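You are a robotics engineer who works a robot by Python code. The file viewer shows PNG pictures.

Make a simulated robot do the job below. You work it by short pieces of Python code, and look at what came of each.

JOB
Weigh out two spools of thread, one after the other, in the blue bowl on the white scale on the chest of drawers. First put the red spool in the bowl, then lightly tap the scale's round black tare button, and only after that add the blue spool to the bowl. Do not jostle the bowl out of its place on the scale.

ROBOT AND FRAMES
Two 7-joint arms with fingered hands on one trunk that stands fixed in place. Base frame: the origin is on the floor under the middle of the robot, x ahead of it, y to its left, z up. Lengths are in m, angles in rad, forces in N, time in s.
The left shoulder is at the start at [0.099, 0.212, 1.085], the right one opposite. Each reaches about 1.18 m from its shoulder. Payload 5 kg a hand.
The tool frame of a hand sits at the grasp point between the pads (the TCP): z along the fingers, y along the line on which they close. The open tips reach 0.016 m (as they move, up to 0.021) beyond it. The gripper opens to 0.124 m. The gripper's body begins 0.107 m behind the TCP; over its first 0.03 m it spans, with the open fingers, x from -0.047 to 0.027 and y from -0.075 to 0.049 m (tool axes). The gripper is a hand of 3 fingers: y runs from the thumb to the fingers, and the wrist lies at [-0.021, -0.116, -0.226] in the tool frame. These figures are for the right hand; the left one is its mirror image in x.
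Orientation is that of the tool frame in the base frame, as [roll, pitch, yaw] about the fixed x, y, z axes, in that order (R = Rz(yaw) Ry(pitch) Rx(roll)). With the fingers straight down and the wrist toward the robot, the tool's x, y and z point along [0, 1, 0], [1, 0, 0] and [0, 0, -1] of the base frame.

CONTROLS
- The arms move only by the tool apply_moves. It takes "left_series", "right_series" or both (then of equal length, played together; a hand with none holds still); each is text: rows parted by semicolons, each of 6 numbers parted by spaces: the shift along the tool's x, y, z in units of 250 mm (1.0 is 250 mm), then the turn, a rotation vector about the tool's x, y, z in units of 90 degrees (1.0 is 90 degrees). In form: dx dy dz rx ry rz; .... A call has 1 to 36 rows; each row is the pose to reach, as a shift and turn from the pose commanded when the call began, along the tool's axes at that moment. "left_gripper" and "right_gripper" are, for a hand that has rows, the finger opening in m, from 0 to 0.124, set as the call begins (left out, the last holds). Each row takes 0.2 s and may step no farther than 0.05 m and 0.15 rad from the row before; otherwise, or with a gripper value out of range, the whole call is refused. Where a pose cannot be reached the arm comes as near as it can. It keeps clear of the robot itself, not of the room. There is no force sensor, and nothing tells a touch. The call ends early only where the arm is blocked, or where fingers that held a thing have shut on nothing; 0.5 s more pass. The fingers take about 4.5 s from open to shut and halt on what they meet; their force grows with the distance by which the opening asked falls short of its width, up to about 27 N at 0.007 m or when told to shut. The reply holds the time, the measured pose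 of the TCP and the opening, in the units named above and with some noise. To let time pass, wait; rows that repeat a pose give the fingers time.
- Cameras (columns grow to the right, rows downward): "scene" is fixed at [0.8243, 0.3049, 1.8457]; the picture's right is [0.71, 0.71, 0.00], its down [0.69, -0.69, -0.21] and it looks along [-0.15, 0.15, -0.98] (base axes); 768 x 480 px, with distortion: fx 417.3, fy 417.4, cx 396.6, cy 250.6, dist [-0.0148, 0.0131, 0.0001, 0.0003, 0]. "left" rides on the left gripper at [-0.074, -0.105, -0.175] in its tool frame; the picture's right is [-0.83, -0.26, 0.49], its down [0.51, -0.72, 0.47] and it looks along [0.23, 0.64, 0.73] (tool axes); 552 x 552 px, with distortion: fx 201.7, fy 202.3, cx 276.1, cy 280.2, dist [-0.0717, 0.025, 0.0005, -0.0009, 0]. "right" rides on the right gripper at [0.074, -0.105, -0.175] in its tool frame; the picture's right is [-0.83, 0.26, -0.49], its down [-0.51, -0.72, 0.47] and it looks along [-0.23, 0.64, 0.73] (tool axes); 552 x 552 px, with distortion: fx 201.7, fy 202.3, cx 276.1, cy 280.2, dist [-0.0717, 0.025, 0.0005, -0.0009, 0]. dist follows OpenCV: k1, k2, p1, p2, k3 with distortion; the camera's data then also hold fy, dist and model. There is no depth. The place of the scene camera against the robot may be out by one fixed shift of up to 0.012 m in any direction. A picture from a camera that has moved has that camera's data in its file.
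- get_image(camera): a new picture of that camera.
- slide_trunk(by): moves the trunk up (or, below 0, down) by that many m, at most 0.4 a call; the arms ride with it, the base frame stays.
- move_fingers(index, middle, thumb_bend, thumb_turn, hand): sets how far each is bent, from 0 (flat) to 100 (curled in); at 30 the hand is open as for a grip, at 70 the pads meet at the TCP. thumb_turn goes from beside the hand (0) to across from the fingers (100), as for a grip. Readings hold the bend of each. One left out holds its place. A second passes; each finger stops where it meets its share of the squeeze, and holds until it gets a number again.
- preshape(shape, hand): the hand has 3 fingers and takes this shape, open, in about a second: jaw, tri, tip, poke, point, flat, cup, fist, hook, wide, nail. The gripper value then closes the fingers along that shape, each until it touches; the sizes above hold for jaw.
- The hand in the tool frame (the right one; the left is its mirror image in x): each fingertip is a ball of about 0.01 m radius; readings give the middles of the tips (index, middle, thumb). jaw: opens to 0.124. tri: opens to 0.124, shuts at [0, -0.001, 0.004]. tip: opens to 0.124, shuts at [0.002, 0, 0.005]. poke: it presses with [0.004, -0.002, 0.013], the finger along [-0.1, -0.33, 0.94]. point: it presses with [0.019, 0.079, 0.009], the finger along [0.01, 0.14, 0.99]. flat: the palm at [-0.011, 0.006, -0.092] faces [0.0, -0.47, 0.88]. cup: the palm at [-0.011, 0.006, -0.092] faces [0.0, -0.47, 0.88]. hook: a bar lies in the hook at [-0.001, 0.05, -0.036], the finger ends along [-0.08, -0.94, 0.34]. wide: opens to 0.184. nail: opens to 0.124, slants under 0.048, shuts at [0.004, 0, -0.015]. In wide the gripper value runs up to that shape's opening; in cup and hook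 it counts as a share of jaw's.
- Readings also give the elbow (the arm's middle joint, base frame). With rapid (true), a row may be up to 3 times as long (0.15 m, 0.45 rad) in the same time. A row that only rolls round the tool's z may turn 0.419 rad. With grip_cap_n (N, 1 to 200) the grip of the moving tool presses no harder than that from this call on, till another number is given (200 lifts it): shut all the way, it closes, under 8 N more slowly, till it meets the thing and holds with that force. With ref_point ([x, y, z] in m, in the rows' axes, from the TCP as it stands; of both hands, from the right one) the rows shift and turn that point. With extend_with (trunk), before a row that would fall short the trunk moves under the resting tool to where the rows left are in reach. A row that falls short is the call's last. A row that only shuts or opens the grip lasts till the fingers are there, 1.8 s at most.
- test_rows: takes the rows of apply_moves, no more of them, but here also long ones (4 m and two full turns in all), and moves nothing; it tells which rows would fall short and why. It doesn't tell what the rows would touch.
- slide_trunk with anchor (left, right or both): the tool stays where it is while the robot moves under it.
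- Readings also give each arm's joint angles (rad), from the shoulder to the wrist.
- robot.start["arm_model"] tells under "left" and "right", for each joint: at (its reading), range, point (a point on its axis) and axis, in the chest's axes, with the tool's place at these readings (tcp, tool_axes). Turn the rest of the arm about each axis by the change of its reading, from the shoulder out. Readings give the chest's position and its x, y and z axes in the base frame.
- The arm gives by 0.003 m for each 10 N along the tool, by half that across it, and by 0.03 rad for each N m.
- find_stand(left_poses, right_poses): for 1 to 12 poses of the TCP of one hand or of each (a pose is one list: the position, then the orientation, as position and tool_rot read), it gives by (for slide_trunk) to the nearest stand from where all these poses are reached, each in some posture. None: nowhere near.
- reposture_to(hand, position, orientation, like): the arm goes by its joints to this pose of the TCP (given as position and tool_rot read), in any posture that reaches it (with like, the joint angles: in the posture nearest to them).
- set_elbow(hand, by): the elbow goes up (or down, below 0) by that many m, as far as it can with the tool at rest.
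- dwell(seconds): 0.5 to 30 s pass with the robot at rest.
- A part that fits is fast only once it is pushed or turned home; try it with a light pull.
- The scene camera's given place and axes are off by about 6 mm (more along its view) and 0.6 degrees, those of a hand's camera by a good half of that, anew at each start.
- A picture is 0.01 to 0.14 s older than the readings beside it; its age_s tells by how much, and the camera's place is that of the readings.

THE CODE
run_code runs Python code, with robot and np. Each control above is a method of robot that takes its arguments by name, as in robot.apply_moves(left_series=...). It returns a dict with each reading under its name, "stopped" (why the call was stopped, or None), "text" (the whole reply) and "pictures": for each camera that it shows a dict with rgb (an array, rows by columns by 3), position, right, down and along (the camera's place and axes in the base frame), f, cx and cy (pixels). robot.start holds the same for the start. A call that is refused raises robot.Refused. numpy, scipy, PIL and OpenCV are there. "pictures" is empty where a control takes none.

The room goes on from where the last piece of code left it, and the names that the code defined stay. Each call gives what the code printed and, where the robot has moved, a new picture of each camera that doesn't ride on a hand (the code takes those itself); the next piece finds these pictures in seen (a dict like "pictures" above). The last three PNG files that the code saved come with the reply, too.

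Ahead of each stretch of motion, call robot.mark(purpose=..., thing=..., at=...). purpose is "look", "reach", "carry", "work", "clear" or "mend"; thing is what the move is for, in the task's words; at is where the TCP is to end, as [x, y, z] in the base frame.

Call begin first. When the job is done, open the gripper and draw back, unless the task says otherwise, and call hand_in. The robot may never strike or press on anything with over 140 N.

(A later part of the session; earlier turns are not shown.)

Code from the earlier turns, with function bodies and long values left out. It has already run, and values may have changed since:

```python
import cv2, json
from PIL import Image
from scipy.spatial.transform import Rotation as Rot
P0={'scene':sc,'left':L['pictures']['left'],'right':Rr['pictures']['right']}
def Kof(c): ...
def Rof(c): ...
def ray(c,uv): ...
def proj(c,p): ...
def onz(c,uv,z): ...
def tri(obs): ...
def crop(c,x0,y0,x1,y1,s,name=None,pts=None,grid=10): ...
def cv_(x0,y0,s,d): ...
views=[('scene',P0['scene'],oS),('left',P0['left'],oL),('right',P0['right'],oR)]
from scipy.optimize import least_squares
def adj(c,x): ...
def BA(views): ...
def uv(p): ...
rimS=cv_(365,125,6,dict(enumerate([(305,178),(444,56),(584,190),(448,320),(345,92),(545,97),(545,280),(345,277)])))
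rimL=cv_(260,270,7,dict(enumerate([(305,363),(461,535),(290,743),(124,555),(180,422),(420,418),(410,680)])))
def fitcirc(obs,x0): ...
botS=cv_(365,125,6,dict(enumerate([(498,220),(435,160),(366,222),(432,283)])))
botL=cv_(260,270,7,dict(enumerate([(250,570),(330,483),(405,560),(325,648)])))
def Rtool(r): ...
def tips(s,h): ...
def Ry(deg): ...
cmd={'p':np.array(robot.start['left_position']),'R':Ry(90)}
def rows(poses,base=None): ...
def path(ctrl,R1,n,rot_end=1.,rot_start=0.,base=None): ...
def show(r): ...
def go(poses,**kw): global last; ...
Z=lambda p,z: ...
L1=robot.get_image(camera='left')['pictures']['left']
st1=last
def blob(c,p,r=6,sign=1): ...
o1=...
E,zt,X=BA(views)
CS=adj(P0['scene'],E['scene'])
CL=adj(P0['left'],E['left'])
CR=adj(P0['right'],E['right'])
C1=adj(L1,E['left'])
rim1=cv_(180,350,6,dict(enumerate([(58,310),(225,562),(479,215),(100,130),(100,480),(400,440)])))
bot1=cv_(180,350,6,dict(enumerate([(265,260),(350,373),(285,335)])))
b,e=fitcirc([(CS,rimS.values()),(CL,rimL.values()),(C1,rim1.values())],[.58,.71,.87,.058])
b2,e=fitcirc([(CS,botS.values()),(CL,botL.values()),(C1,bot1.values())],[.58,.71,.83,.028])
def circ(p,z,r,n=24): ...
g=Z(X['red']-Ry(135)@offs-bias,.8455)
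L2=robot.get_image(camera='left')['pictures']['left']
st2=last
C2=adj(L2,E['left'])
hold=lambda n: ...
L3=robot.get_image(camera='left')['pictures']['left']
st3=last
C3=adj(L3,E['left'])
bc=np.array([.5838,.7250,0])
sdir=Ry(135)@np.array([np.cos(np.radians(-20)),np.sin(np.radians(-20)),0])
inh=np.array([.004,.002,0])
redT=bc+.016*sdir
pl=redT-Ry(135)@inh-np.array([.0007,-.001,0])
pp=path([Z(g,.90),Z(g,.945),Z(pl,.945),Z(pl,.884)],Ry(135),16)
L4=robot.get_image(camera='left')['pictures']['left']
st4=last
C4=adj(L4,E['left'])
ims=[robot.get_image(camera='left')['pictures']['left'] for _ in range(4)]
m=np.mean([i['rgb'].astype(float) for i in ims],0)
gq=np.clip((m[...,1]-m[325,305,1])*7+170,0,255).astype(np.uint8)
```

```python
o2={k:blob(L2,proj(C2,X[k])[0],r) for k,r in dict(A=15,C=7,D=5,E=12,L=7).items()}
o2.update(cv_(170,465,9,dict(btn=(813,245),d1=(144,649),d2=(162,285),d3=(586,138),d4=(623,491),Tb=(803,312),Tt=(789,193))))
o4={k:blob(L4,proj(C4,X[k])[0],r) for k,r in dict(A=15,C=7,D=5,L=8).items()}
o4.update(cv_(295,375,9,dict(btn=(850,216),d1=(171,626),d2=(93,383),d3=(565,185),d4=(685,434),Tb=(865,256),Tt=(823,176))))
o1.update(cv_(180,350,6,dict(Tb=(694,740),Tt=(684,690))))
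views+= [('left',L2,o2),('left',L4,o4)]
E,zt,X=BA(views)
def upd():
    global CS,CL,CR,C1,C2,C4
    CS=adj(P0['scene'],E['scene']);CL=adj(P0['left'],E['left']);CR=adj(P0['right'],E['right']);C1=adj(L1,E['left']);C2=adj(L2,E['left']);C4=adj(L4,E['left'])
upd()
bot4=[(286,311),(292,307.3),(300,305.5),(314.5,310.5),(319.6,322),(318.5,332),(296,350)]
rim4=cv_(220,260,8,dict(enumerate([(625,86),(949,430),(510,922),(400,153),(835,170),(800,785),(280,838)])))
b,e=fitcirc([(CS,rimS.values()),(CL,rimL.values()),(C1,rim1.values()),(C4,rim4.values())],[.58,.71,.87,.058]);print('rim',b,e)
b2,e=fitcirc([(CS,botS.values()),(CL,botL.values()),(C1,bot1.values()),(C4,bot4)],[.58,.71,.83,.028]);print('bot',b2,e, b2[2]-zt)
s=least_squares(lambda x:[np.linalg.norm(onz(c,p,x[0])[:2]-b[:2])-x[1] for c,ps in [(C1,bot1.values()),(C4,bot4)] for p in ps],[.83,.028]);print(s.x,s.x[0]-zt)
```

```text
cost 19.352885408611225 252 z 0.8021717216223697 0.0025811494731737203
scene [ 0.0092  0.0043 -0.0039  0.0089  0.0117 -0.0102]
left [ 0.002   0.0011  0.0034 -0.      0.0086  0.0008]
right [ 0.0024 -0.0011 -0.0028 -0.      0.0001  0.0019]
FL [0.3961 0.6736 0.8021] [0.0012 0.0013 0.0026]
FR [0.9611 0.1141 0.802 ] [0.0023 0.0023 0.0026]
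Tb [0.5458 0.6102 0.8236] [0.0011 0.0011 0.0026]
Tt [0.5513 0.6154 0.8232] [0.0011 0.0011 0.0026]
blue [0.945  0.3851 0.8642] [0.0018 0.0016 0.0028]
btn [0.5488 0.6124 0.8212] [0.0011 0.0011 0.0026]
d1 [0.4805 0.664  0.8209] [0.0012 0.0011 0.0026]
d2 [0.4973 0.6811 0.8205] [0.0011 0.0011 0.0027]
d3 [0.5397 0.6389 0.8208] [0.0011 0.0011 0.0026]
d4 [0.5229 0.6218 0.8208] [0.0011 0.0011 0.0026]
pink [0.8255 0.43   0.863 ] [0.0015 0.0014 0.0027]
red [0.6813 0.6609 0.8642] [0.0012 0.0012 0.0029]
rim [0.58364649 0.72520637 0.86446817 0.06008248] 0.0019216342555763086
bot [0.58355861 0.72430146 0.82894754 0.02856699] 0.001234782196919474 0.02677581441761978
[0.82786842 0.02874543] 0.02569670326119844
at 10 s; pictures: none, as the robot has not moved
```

```python
go(path([Z(pl,.8718)],Ry(135),4))
def look(name='a.png',box=(220,250,440,480),s=5):
    c=robot.get_image(camera='left')['pictures']['left'];crop(c,*box,s,name);return c
L5=look()
```

```text
stopped None t 10.7 {'position': [0.5683, 0.7273, 0.8715], 'tool_rot': [3.141, -0.001, 2.357], 'finger_gap': 0.0102, 'shape': 'jaw', 'bend': [69.0, 65.0, 66.0, 100.0], 'fingertips': [[-0.0092, 0.0108, 0.005], [0.0163, 0.0179, 0.0044], [0.0001, -0.0177, 0.0041]], 'joint angles': [0.258, 1.175, 0.733, 1.929, 0.836, -1.546, 0.775], 'elbow': [0.0655, 0.6625, 0.9216]} cmd [0.57   0.7285 0.8718] chest [0.0829, 0.0005, 1.0964]
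at 11 s; pictures: scene, a.png
```

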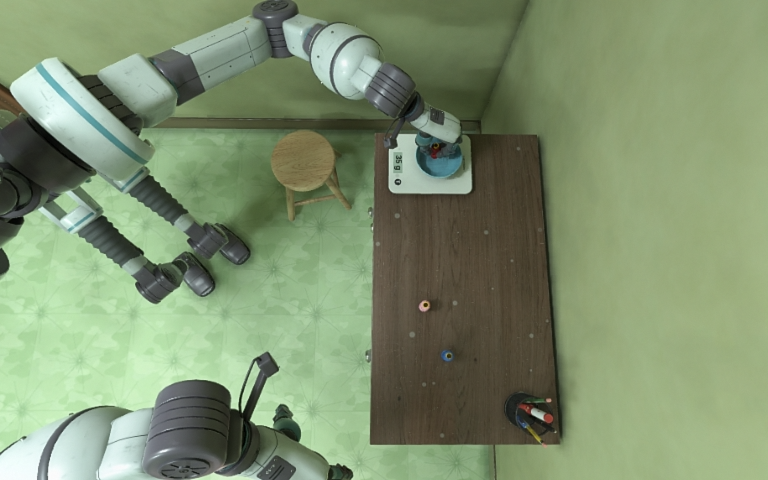

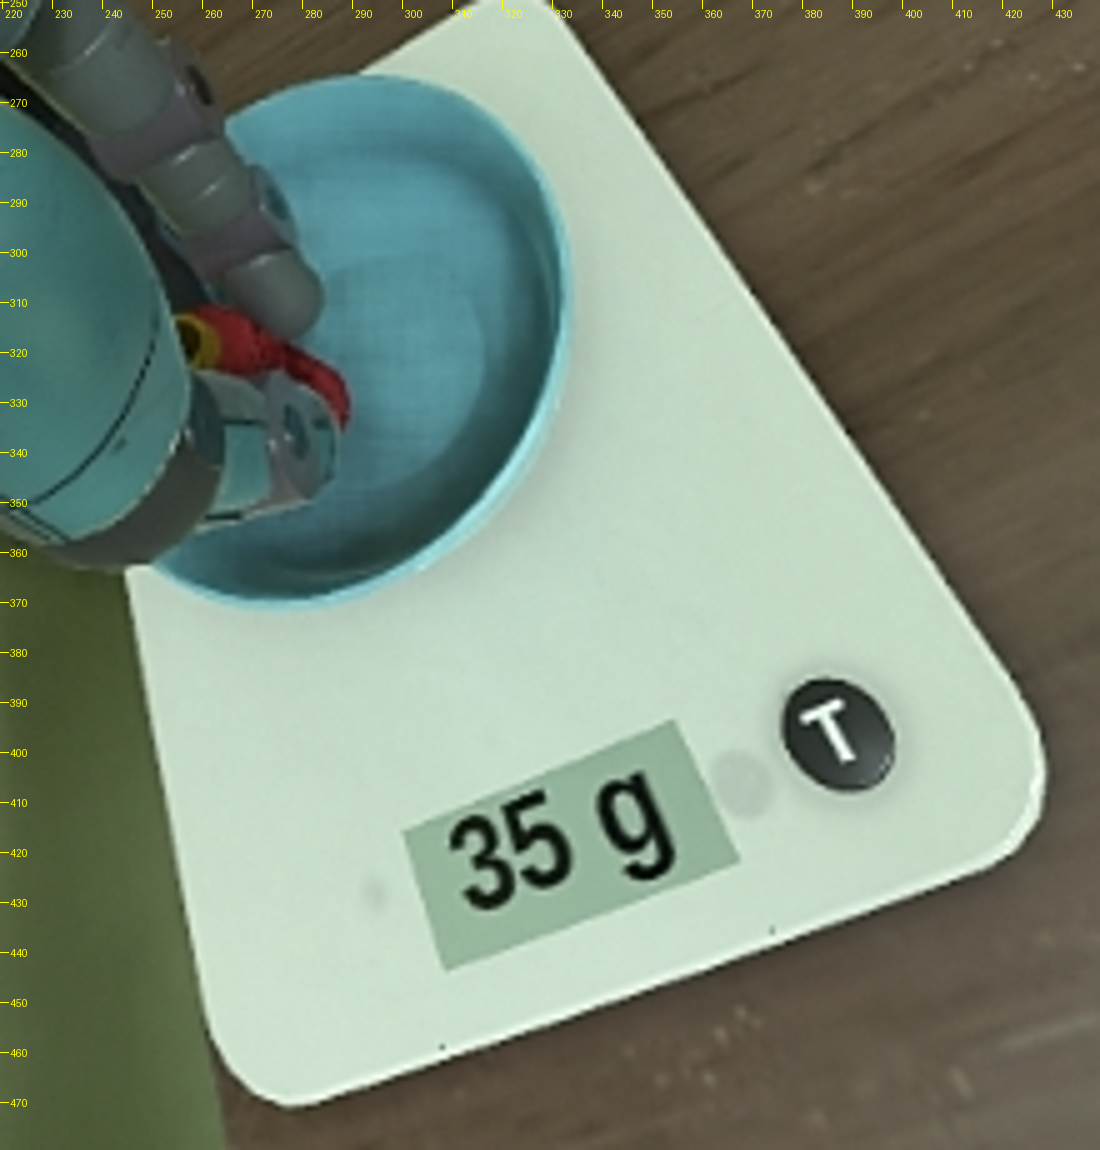

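```python
go(path([cmd['p']+[.0012,0,-.0016]],Ry(135),1))
L5=look()
```

```text
stopped None t 11.1 {'position': [0.5717, 0.7285, 0.8708], 'tool_rot': [3.141, -0.001, 2.357], 'finger_gap': 0.0103, 'shape': 'jaw', 'bend': [69.0, 65.0, 66.0, 100.0], 'fingertips': [[-0.0092, 0.0108, 0.005], [0.0163, 0.0156, 0.005], [0.0001, -0.0177, 0.0041]], 'joint angles': [0.26, 1.178, 0.726, 1.925, 0.834, -1.541, 0.778], 'elbow': [0.0639, 0.6625, 0.9273]} cmd [0.5712 0.7285 0.8702] chest [0.0829, 0.0003, 1.0964]
at 11 s; pictures: scene, a.png
```

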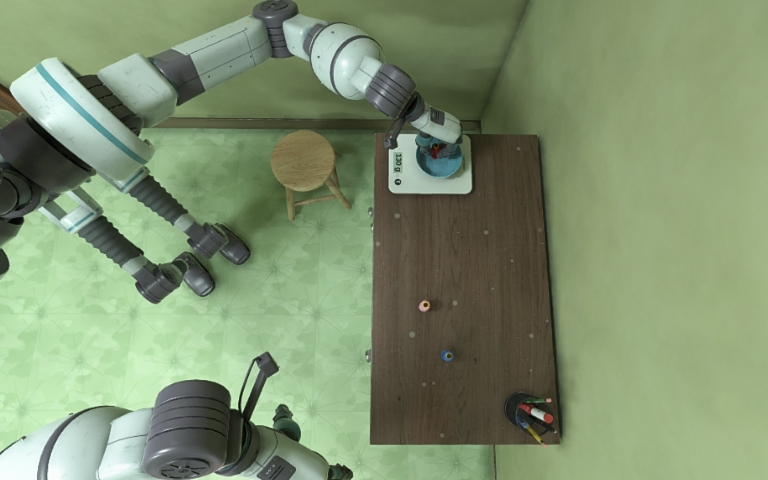

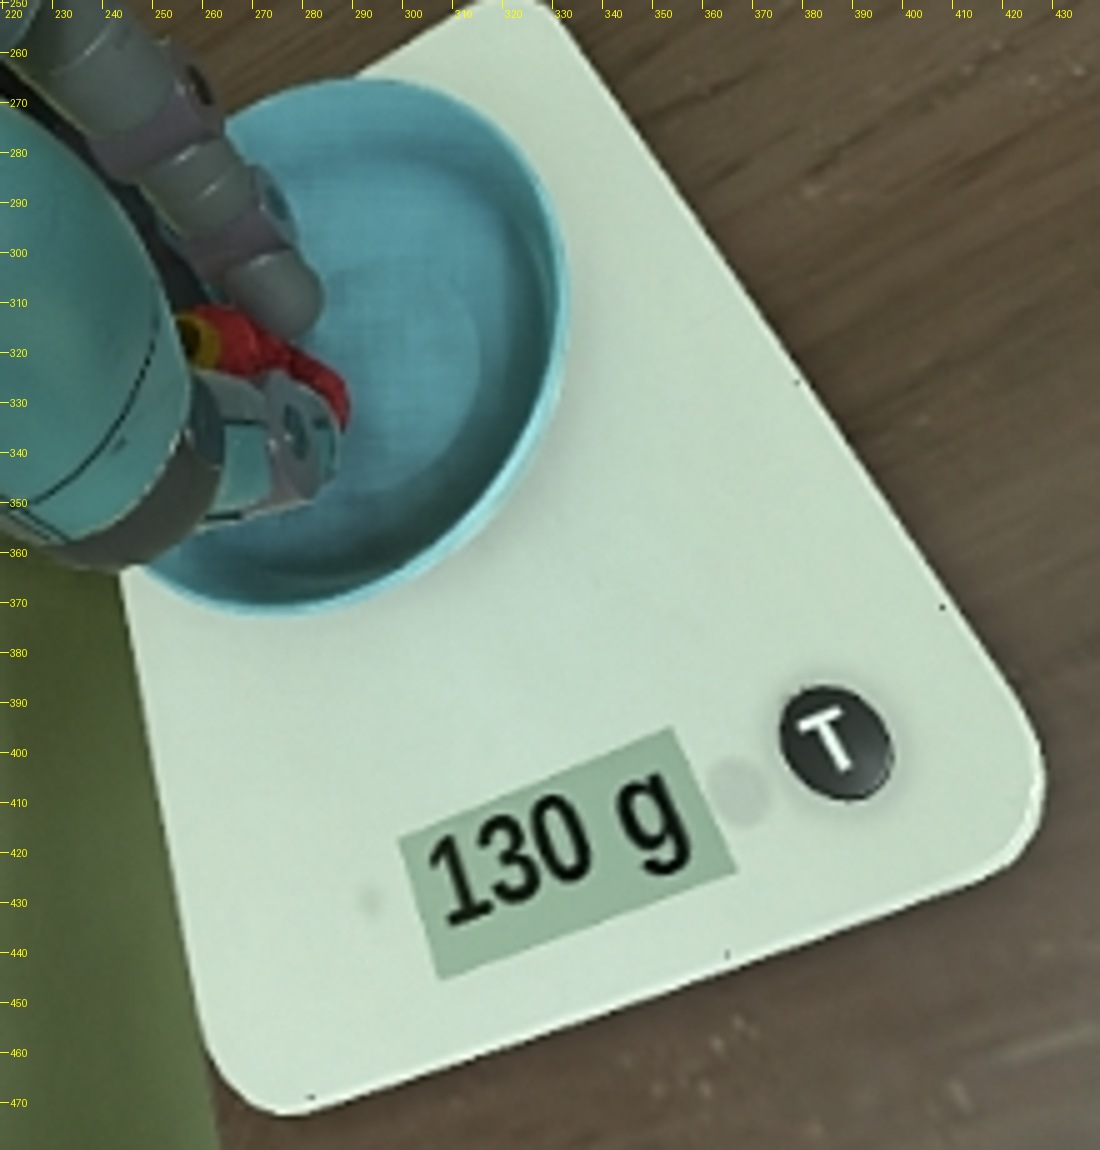

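```python
robot.mark(purpose='clear',thing='red spool',at=Z(cmd['p'],.93).tolist())
go(hold(1),left_gripper=.036)
L6=look()
```

```text
stopped None t 12.7 {'position': [0.5724, 0.7266, 0.8698], 'tool_rot': [3.141, -0.001, 2.357], 'finger_gap': 0.0352, 'shape': 'jaw', 'bend': [58.0, 58.0, 59.0, 100.0], 'fingertips': [[-0.0087, 0.0282, 0.004], [0.0153, 0.0276, 0.0046], [-0.0007, -0.0291, 0.0044]], 'joint angles': [0.258, 1.176, 0.726, 1.927, 0.834, -1.541, 0.778], 'elbow': [0.0639, 0.6625, 0.9273]} cmd [0.5712 0.7285 0.8702] chest [0.0829, 0.0004, 1.0964]
at 13 s; pictures: scene, a.png
```

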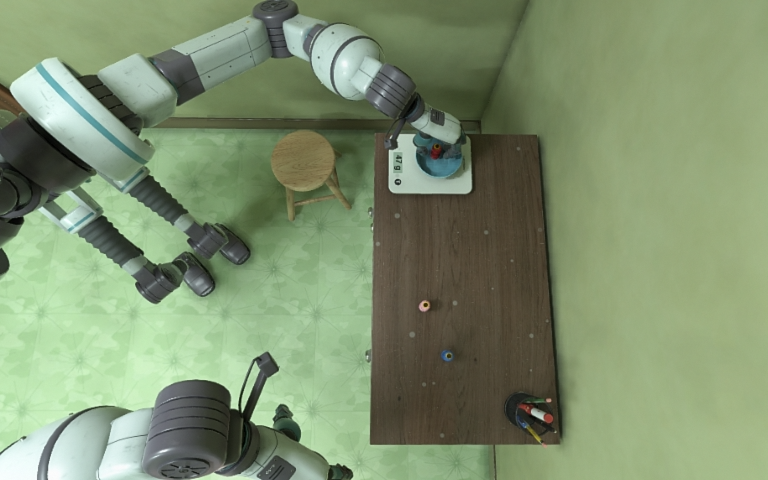

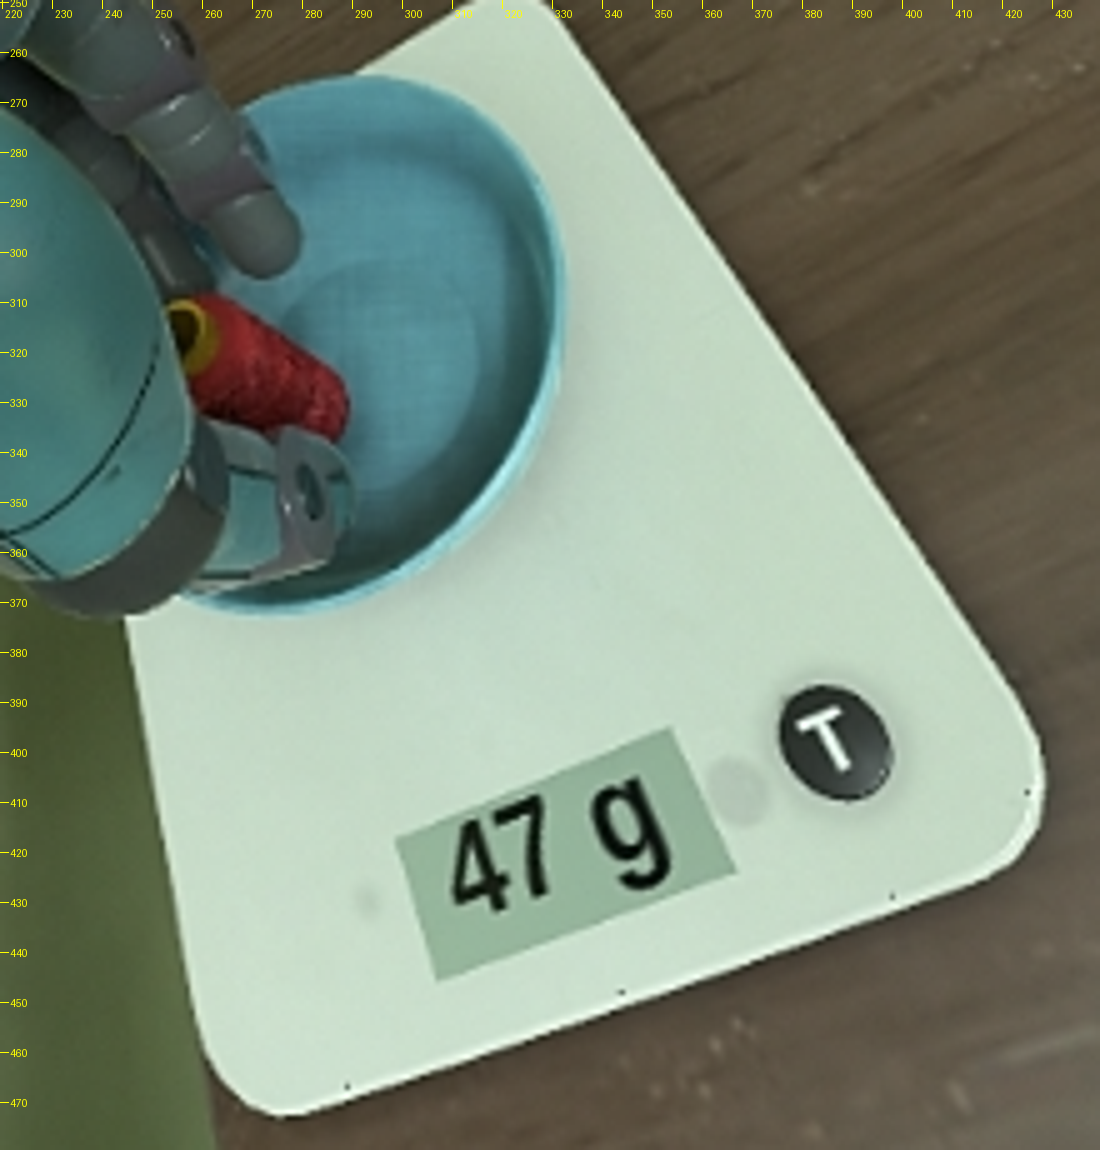

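```python
btn=np.array([.5486,.6126,.8233]);tipo=np.array([-.004,-.002,.013])
Rb=Ry(122);bp=btn-Rb@tipo
print(bp)
robot.mark(purpose='reach',thing='tare button',at=bp.tolist())
p0=cmd['p'].copy()
pp=path([Z(p0,.91),Z(p0,.94),Z(bp,.94),Z(bp,.885)],Rb,13,rot_start=.3)
for p,_ in pp: print(p.round(4))
go(pp)
last=robot.preshape(shape='poke',hand='left');show(last);st7=last
L7=robot.get_image(camera='left')['pictures']['left'];C7=adj(L7,E['left'])
crop(C7,190,220,370,420,6,'a.png',np.r_[proj(C7,tips(last,'left')),proj(C7,[X['Tb'],X['Tt']])])
print(tips(last,'left'))
```

```text
[0.54817642 0.61705203 0.8363    ]
[0.5712 0.7285 0.8732]
[0.5712 0.7285 0.8821]
[0.5712 0.7285 0.8964]
[0.5712 0.7285 0.9151]
[0.5697 0.7212 0.9339]
[0.5649 0.698  0.939 ]
[0.5598 0.6734 0.94  ]
[0.555  0.6498 0.937 ]
[0.5511 0.631  0.9263]
[0.549  0.6211 0.9107]
[0.5483 0.6178 0.8969]
[0.5482 0.6171 0.888 ]
[0.5482 0.6171 0.885 ]
stopped None t 15.7 {'position': [0.5499, 0.6175, 0.8842], 'tool_rot': [-3.142, -0.001, 2.132], 'finger_gap': 0.0352, 'shape': 'jaw', 'bend': [58.0, 58.0, 59.0, 100.0], 'fingertips': [[-0.0087, 0.0282, 0.004], [0.0153, 0.0276, 0.0046], [-0.0007, -0.0291, 0.0044]], 'joint angles': [0.248, 1.126, 0.763, 2.161, 0.915, -1.606, 0.724], 'elbow': [0.0542, 0.6525, 0.9031]} cmd [0.5482 0.6171 0.885 ] chest [0.083, 0.0004, 1.0962]
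stopped None t 17.3 {'position': [0.5499, 0.6175, 0.8845], 'tool_rot': [-3.142, 0.001, 2.132], 'finger_gap': 0.0, 'shape': 'poke', 'bend': [65.0, 90.0, 100.0, 92.0], 'fingertips': [[-0.003, 0.0095, 0.0059], [0.0126, -0.0042, -0.0511], [-0.0161, -0.0003, -0.0438]], 'joint angles': [0.248, 1.124, 0.763, 2.162, 0.915, -1.604, 0.724], 'elbow': [0.0542, 0.6525, 0.9031]} cmd [0.5482 0.6171 0.885 ] chest [0.0829, 0.0004, 1.0962]
[[0.55954463 0.6200124  0.87860687]
 [0.53959361 0.62596426 0.93558566]
 [0.55817611 0.60373743 0.92831595]]
at 17 s; pictures: scene, a.png
```

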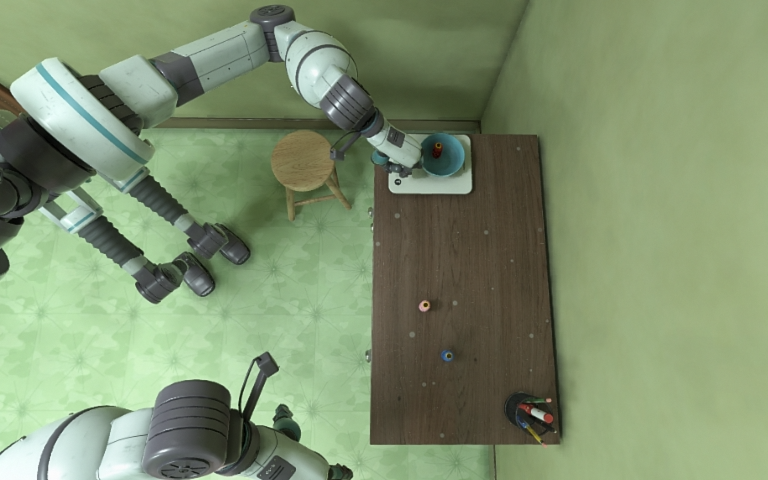

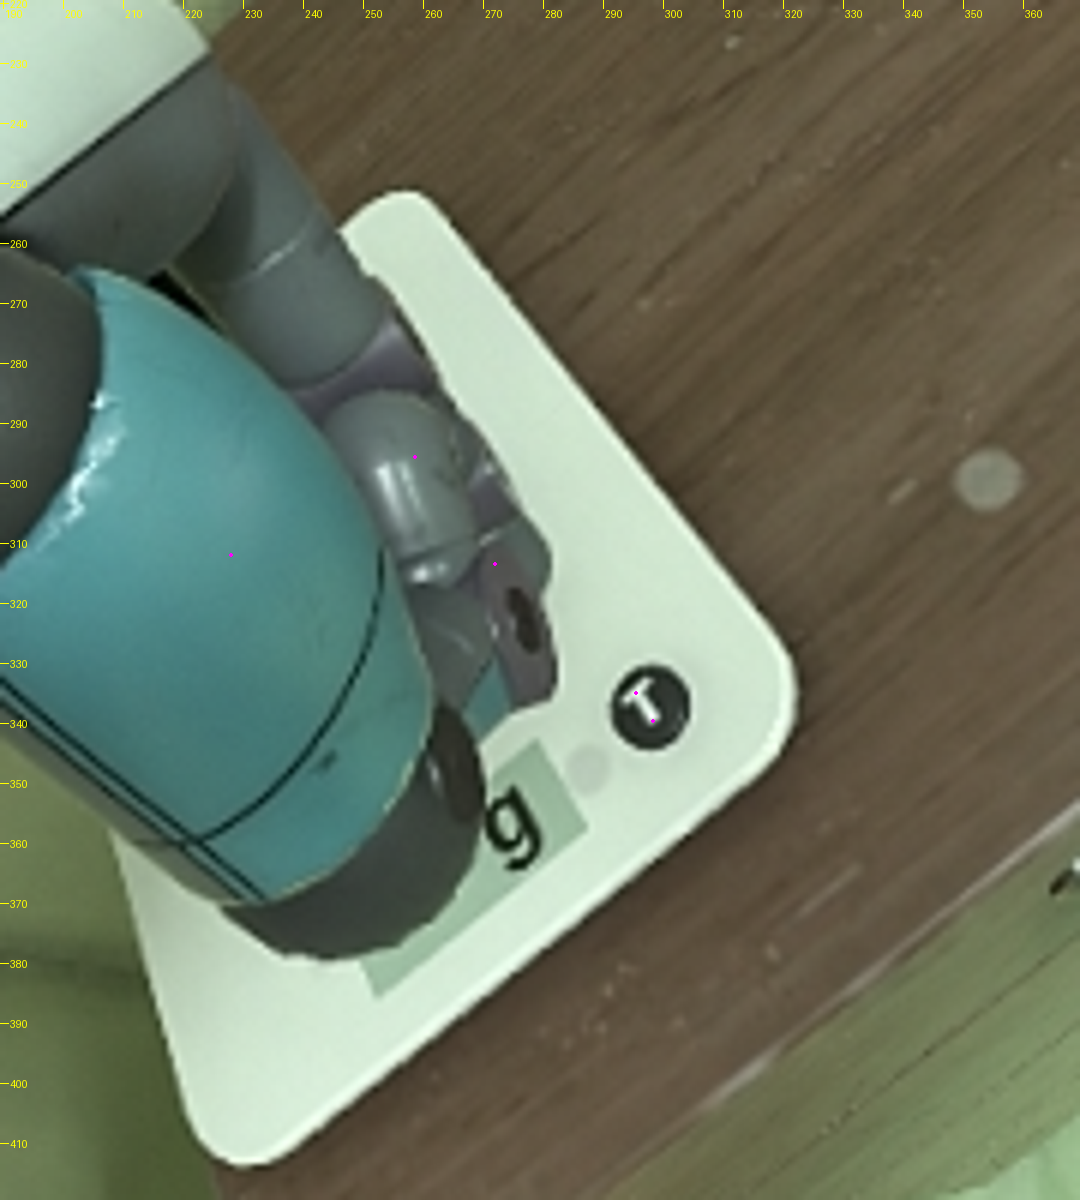

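```python
def camat(c,s,p,R):
    R0=Rtool(s['left_tool_rot']);D=R@R0.T;d=dict(c)
    d['position']=p+D@(np.array(c['position'])-np.array(s['left_position']))
    for k in('right','down','along'):d[k]=D@np.array(c[k])
    return d
tipc=np.array(st7['left_fingertips'][0])
pts=[]
for yw in(85,):
    R=Ry(yw);p=btn+[0,0,.01]-R@tipc
    c=camat(C7,st7,p,R);q=proj(c,[X[k] for k in('d1','d2','d3','d4','btn')]);print(yw,q.round(0));pts+=list(q)
    print(robot.test_rows(left_series=rows([(p,R),(Z(p,.94),R),(Z(X['blue'],.94),Ry(100)),(Z(X['blue'],.845),Ry(100))]))['text'])
crop(C7,190,280,330,430,6,'a.png',pts)
sheet=Image.new('RGB',(1200,800))
for i,(c,s) in enumerate([(P0['left'],robot.start),(L1,st1),(L2,st2),(L3,st3),(L4,st4),(L7,st7)]):
    c=adj(c,E['left']);t=tips(s,'left')[0];q=proj(c,t)[0]
    d=t-c['position'];d/=np.linalg.norm(d);e1=np.cross(d,[0,0,1]);e1/=np.linalg.norm(e1);e2=np.cross(d,e1)
    ring=[t+.0095*(np.cos(a)*e1+np.sin(a)*e2) for a in np.linspace(0,6.28,24)]
    x0,y0=int(q[0])-12,int(q[1])-12
    sheet.paste(crop(c,x0,y0,x0+25,y0+25,16,None,proj(c,ring)),(i%3*400,i//3*400))
    print(Rtool(s['left_tool_rot']).T@(c['position']-np.array(s['left_position'])))
sheet.save('b.png')
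```

```text
85 [[259. 400.]
 [242. 391.]
 [262. 336.]
 [279. 341.]
 [277. 317.]]
every row is in reach
left fingertips at the last pose, as now bent (base frame): [[0.953, 0.383, 0.839], [0.938, 0.397, 0.897], [0.945, 0.374, 0.892]]
[-0.07560641 -0.10389472 -0.16971561]
[-0.07475035 -0.1047425  -0.17009368]
[-0.07497129 -0.10459612 -0.17174538]
[-0.07524671 -0.10452635 -0.17169502]
[-0.07545376 -0.1053092  -0.17189428]
[-0.07443218 -0.10601786 -0.1710258 ]
at 17 s; pictures: scene, a.png, b.png
```

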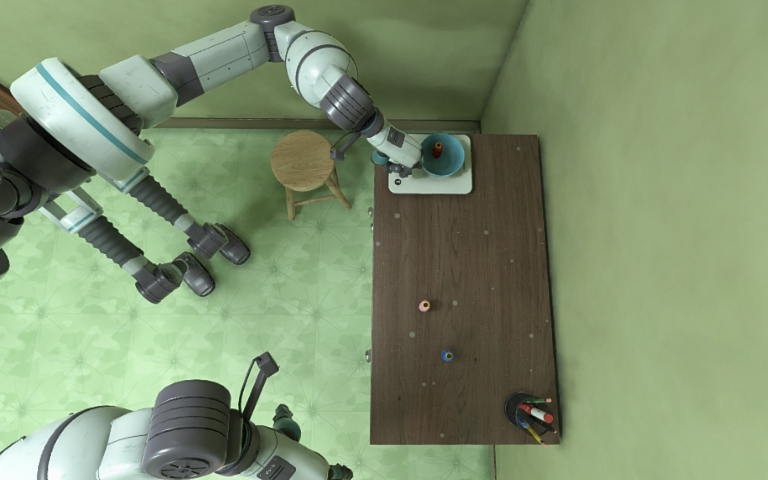

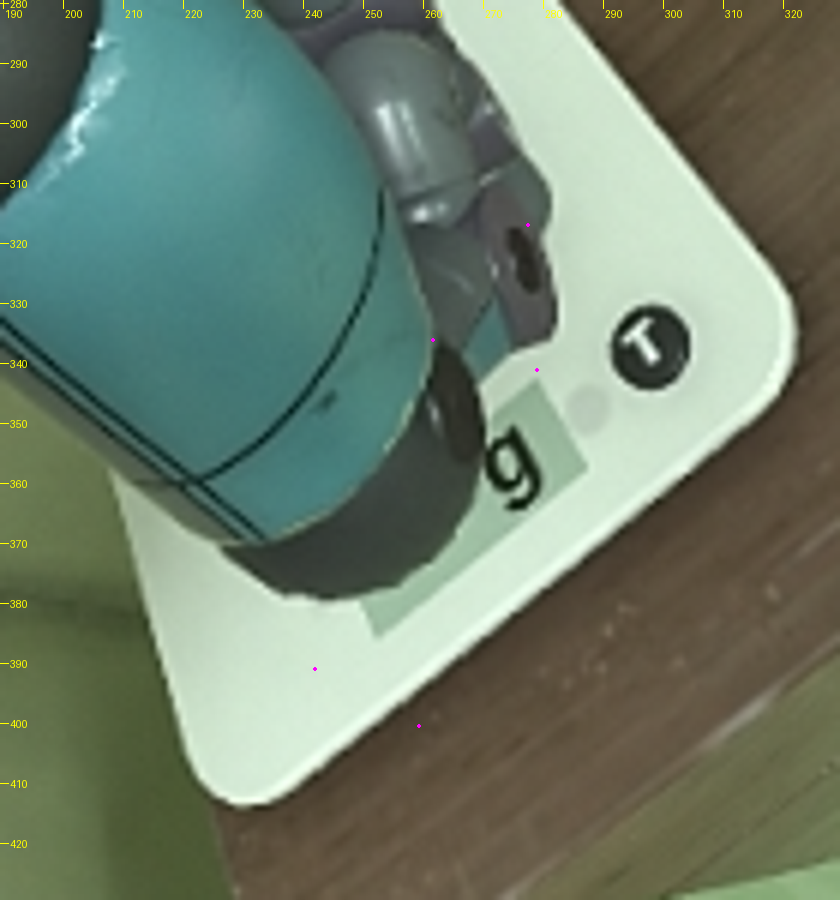

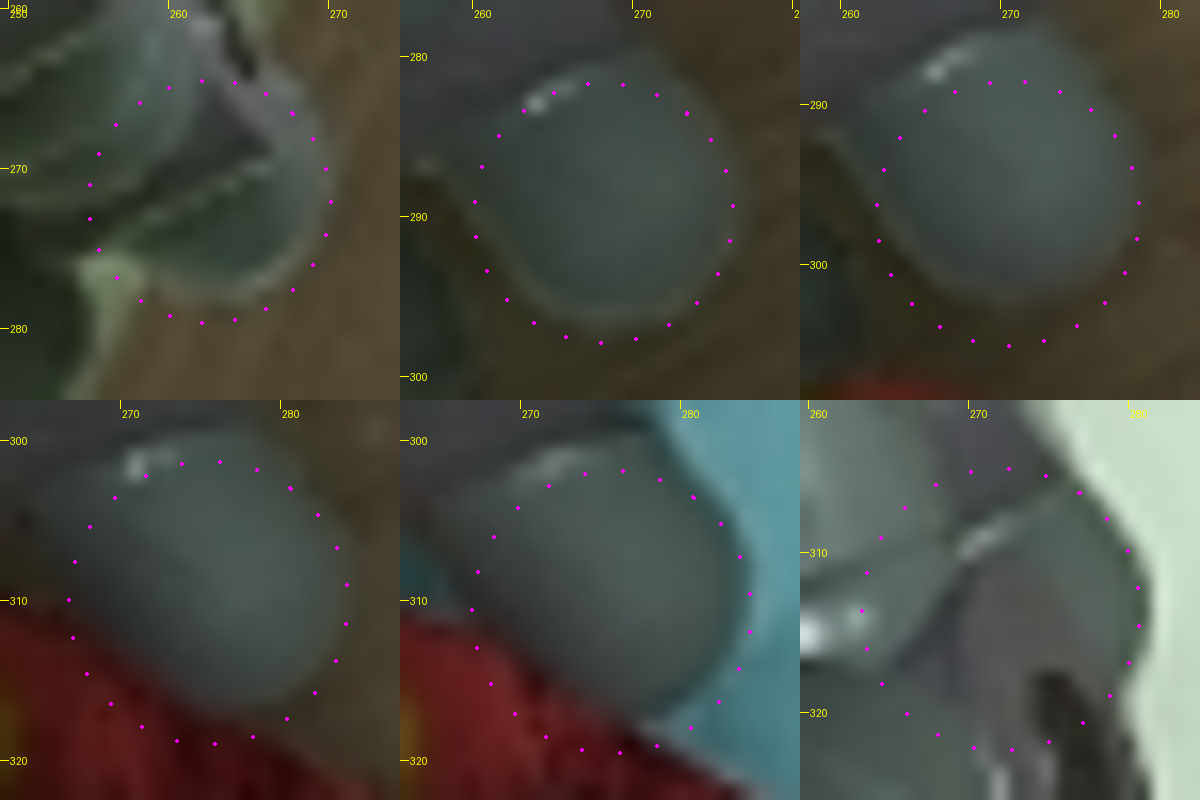

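```python
tipc=np.array([-.0035,.0095,.0057])
bp=btn+[0,0,.0095]-Rb@tipc-np.array([.0006,0,0]);print(bp)
robot.mark(purpose='reach',thing='tare button',at=bp.tolist())
go(path([bp+[0,0,.02],bp+[0,0,.003]],Rb,5));st8=last
L8=robot.get_image(camera='left')['pictures']['left'];C8=adj(L8,E['left']);S8=robot.get_image(camera='scene')['pictures']['scene']
print(L8['position'],tips(last,'left')[0])
crop(C8,250,285,310,345,16,'a.png',np.r_[proj(C8,tips(last,'left')),proj(C8,circ(btn,btn[2],.009))])
crop(S8,370,145,430,205,16,'b.png',proj(CS,tips(last,'left')[:1]))
```

```text
[0.53808883 0.61053394 0.8385    ]
stopped None t 18.8 {'position': [0.5385, 0.6104, 0.8418], 'tool_rot': [-3.142, 0.001, 2.132], 'finger_gap': 0.0, 'shape': 'poke', 'bend': [71.0, 93.0, 100.0, 100.0], 'fingertips': [[-0.0043, 0.0012, 0.0037], [0.0127, -0.0047, -0.0554], [-0.0088, -0.0039, -0.0501]], 'joint angles': [0.197, 1.061, 0.74, 2.194, 0.85, -1.557, 0.728], 'elbow': [0.0342, 0.6418, 0.8838]} cmd [0.5381 0.6105 0.8415] chest [0.0829, 0.0004, 1.0963]
[0.4885 0.4914 1.0157] [0.54180767 0.60739587 0.83810479]
at 19 s; pictures: scene, a.png, b.png
```

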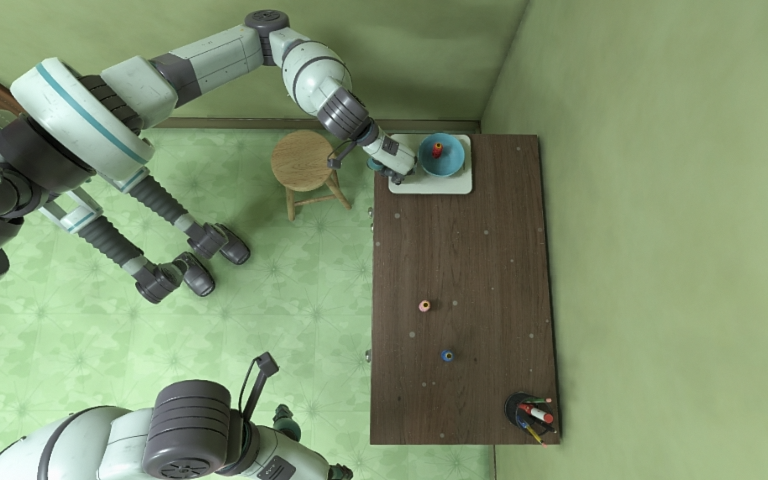

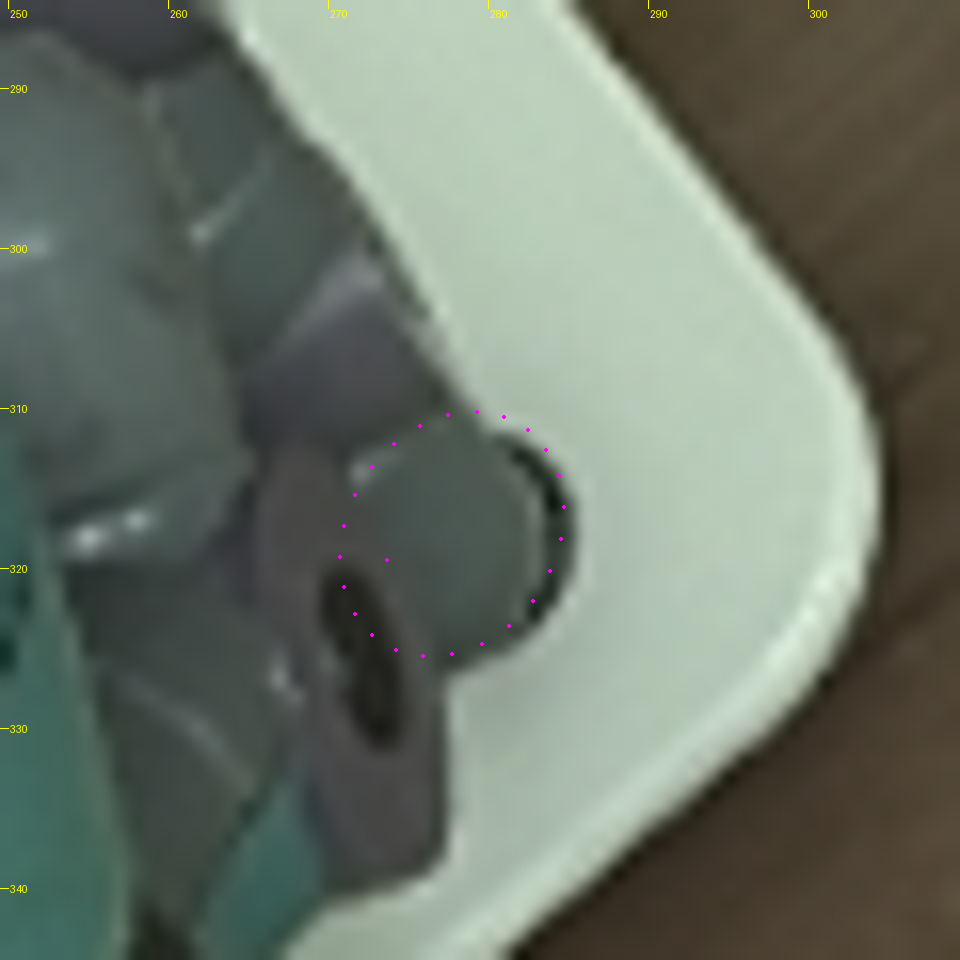

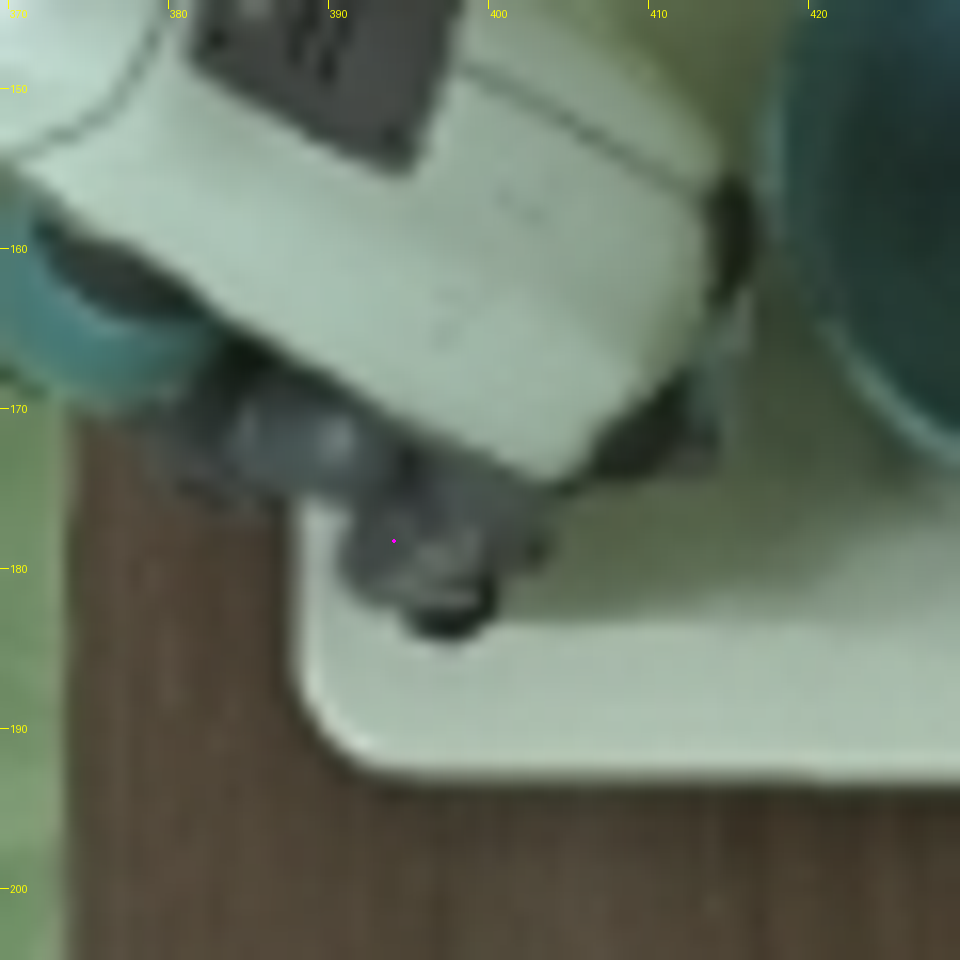

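```python
tipc=np.array([-.005,.0025,.0037])
bp=btn+[0,0,.0098]-Rb@tipc-np.array([.0004,0,0]);print(bp)
robot.mark(purpose='work',thing='tare button',at=(bp-[0,0,.002]).tolist())
go([(bp+[-.001,-.0007,.0025],Rb),(bp+[0,0,-.001],Rb)]);st9=last
L9=robot.get_image(camera='left')['pictures']['left']
print(L9['position'],L9['position'][2]-cmd['p'][2],tips(last,'left')[0])
crop(L9,250,285,310,345,16,'a.png')
```

```text
[0.54343028 0.61551544 0.8368    ]
stopped None t 19.5 {'position': [0.5438, 0.6142, 0.8359], 'tool_rot': [-3.14, 0.001, 2.132], 'finger_gap': 0.0, 'shape': 'poke', 'bend': [71.0, 93.0, 100.0, 100.0], 'fingertips': [[-0.0043, 0.0012, 0.0037], [0.0127, -0.0047, -0.0554], [-0.0088, -0.0039, -0.0501]], 'joint angles': [0.201, 1.066, 0.724, 2.173, 0.846, -1.539, 0.723], 'elbow': [0.0386, 0.6432, 0.8832]} cmd [0.5434 0.6155 0.8358] chest [0.083, 0.0004, 1.0963]
[0.4942 0.4958 1.0116] 0.17579999999999996 [0.5471014  0.61119193 0.8322024 ]
at 20 s; pictures: scene, a.png
```

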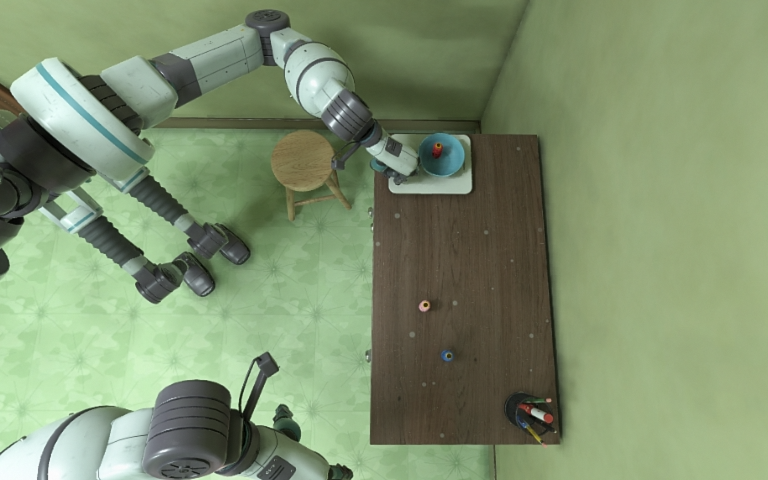

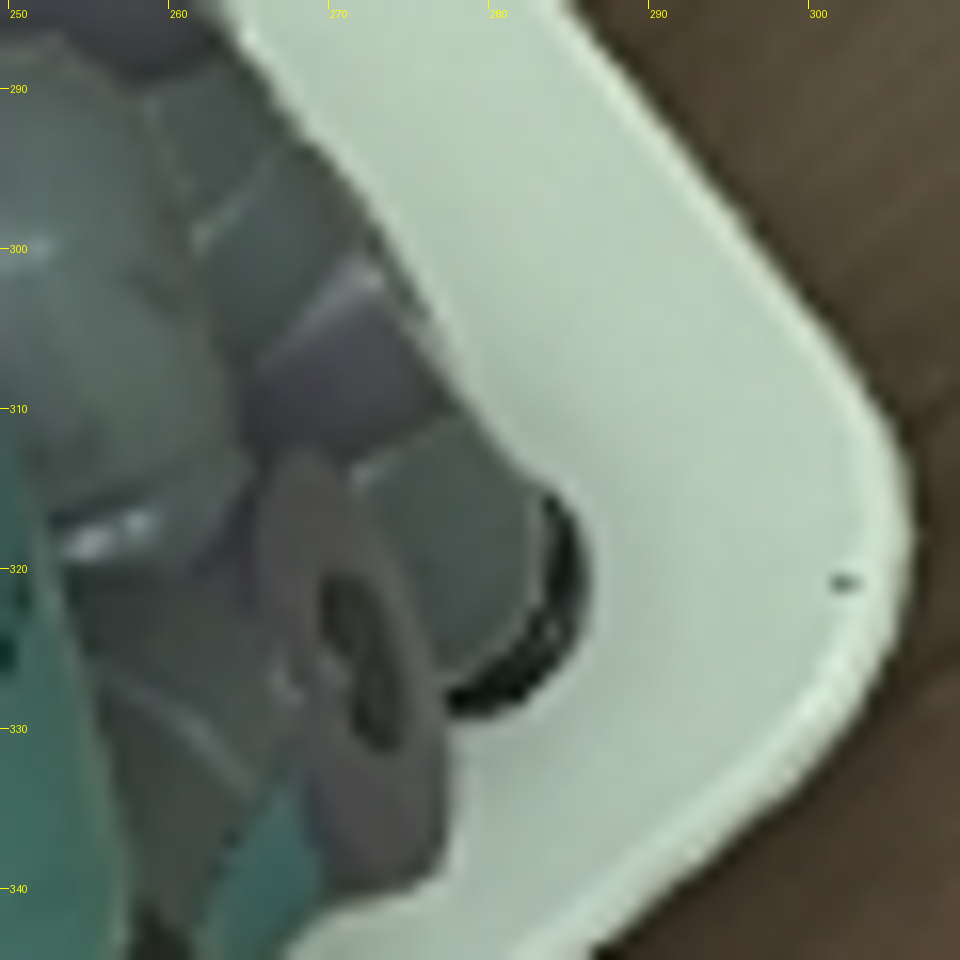

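```python
def relmotion(A,B):
    CA=adj(A,E['left']);CB=adj(B,E['left'])
    def g(c):
        x=cv2.cvtColor(c['rgb'],cv2.COLOR_RGB2GRAY).astype(np.float32);x=np.log(x+5)
        x=cv2.GaussianBlur(x,(0,0),.8)-cv2.GaussianBlur(x,(0,0),6);return np.clip(128+x*300,0,255).astype(np.uint8)
    ga,gb=g(A),g(B)
    p=cv2.goodFeaturesToTrack(ga,1500,.0005,7,blockSize=7)[:,0]
    W=np.array([onz(CA,q,zt) for q in p]);U=np.array([uv(w) for w in W])
    ok=(U[:,0]>.03)&(U[:,0]<.41)&(U[:,1]>.205)&(U[:,1]<.45)&(p[:,0]>290)&(p[:,0]<535)
    p,W=p[ok],W[ok]
    q0=proj(CB,W).astype(np.float32)
    q,s,_=cv2.calcOpticalFlowPyrLK(ga,gb,p,q0.copy(),winSize=(15,15),maxLevel=1,flags=cv2.OPTFLOW_USE_INITIAL_FLOW)
    def cam(x):
        d=adj(CB,np.r_[0,0,0,x[3:]]);d['position']=CB['position']+x[:3];return d
    r=least_squares(lambda x:np.r_[(proj(cam(x),W)-q).ravel()/.15,x[3:]/.002],np.zeros(6),loss='cauchy',x_scale=.001)
    c=cam(r.x);sd=np.sqrt(np.diag(np.linalg.inv(r.jac.T@r.jac)))
    tc=np.array([-.003,.044,.209])
    print(len(p),'med res',np.median(np.abs(r.fun))*.15,'cam d',(c['position']-CA['position']).round(5),'tcp d',(c['position']+Rof(c)@tc-CA['position']-Rof(CA)@tc).round(5),'rot',Rot.from_matrix(Rof(c)@Rof(CA).T).as_rotvec().round(4),'sd',sd.round(5))
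    return CA,c
ca,cb=relmotion(L8,L9);print('cmd d',cmd['p']-[.5381,.6105,.8415])
relmotion(L7,L8);print('cmd d',np.array([.5381,.6105,.8415])-[.5482,.6171,.885])
crop(L9,250,285,310,345,16,'a.png',proj(cb,circ(btn,btn[2],.009)))
```

```text
170 med res 0.08489457652325427 cam d [ 0.00535  0.00533 -0.00562] tcp d [ 0.00503  0.00525 -0.00576] rot [-0.0005  0.0017  0.0002] sd [9.0e-05 1.6e-04 1.5e-04 4.1e-04 5.1e-04 3.6e-04]
cmd d [ 0.00533028  0.00501544 -0.0057    ]
168 med res 0.1111678697506875 cam d [-0.00958 -0.00798 -0.04297] tcp d [-0.00962 -0.00781 -0.04286] rot [ 0.0008 -0.0003  0.0008] sd [0.00011 0.00017 0.00019 0.00049 0.00055 0.00044]
cmd d [-0.0101 -0.0066 -0.0435]
at 20 s; pictures: a.png
```

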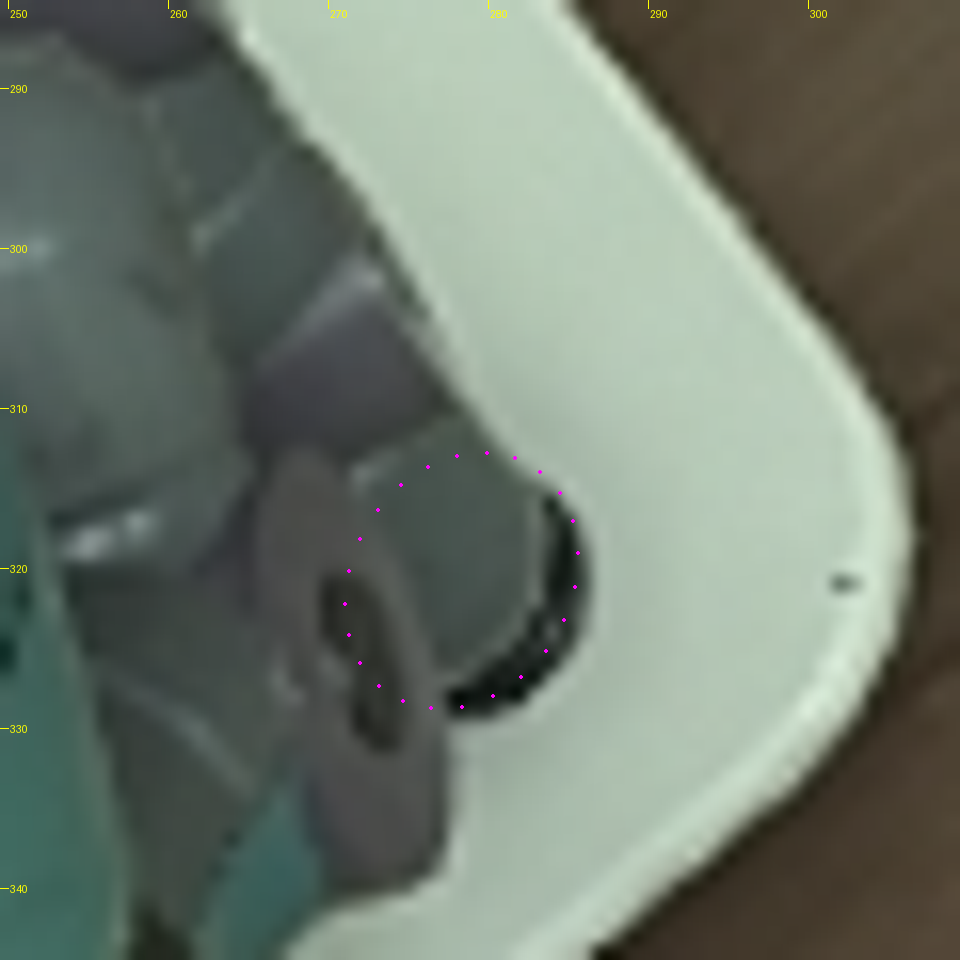

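```python
go([(cmd['p']+[0,0,-.0015],Rb)]);st10=last
L10=robot.get_image(camera='left')['pictures']['left']
crop(L10,250,285,310,345,16,'a.png')
```

```text
stopped None t 20.0 {'position': [0.5441, 0.6155, 0.836], 'tool_rot': [-3.142, 0.001, 2.132], 'finger_gap': 0.0, 'shape': 'poke', 'bend': [71.0, 93.0, 100.0, 100.0], 'fingertips': [[-0.0043, 0.0012, 0.0037], [0.0127, -0.0047, -0.0554], [-0.0088, -0.0039, -0.0501]], 'joint angles': [0.199, 1.065, 0.724, 2.175, 0.845, -1.538, 0.723], 'elbow': [0.0365, 0.6416, 0.8822]} cmd [0.5434 0.6155 0.8343] chest [0.0829, 0.0003, 1.0963]
at 20 s; pictures: scene, a.png
```

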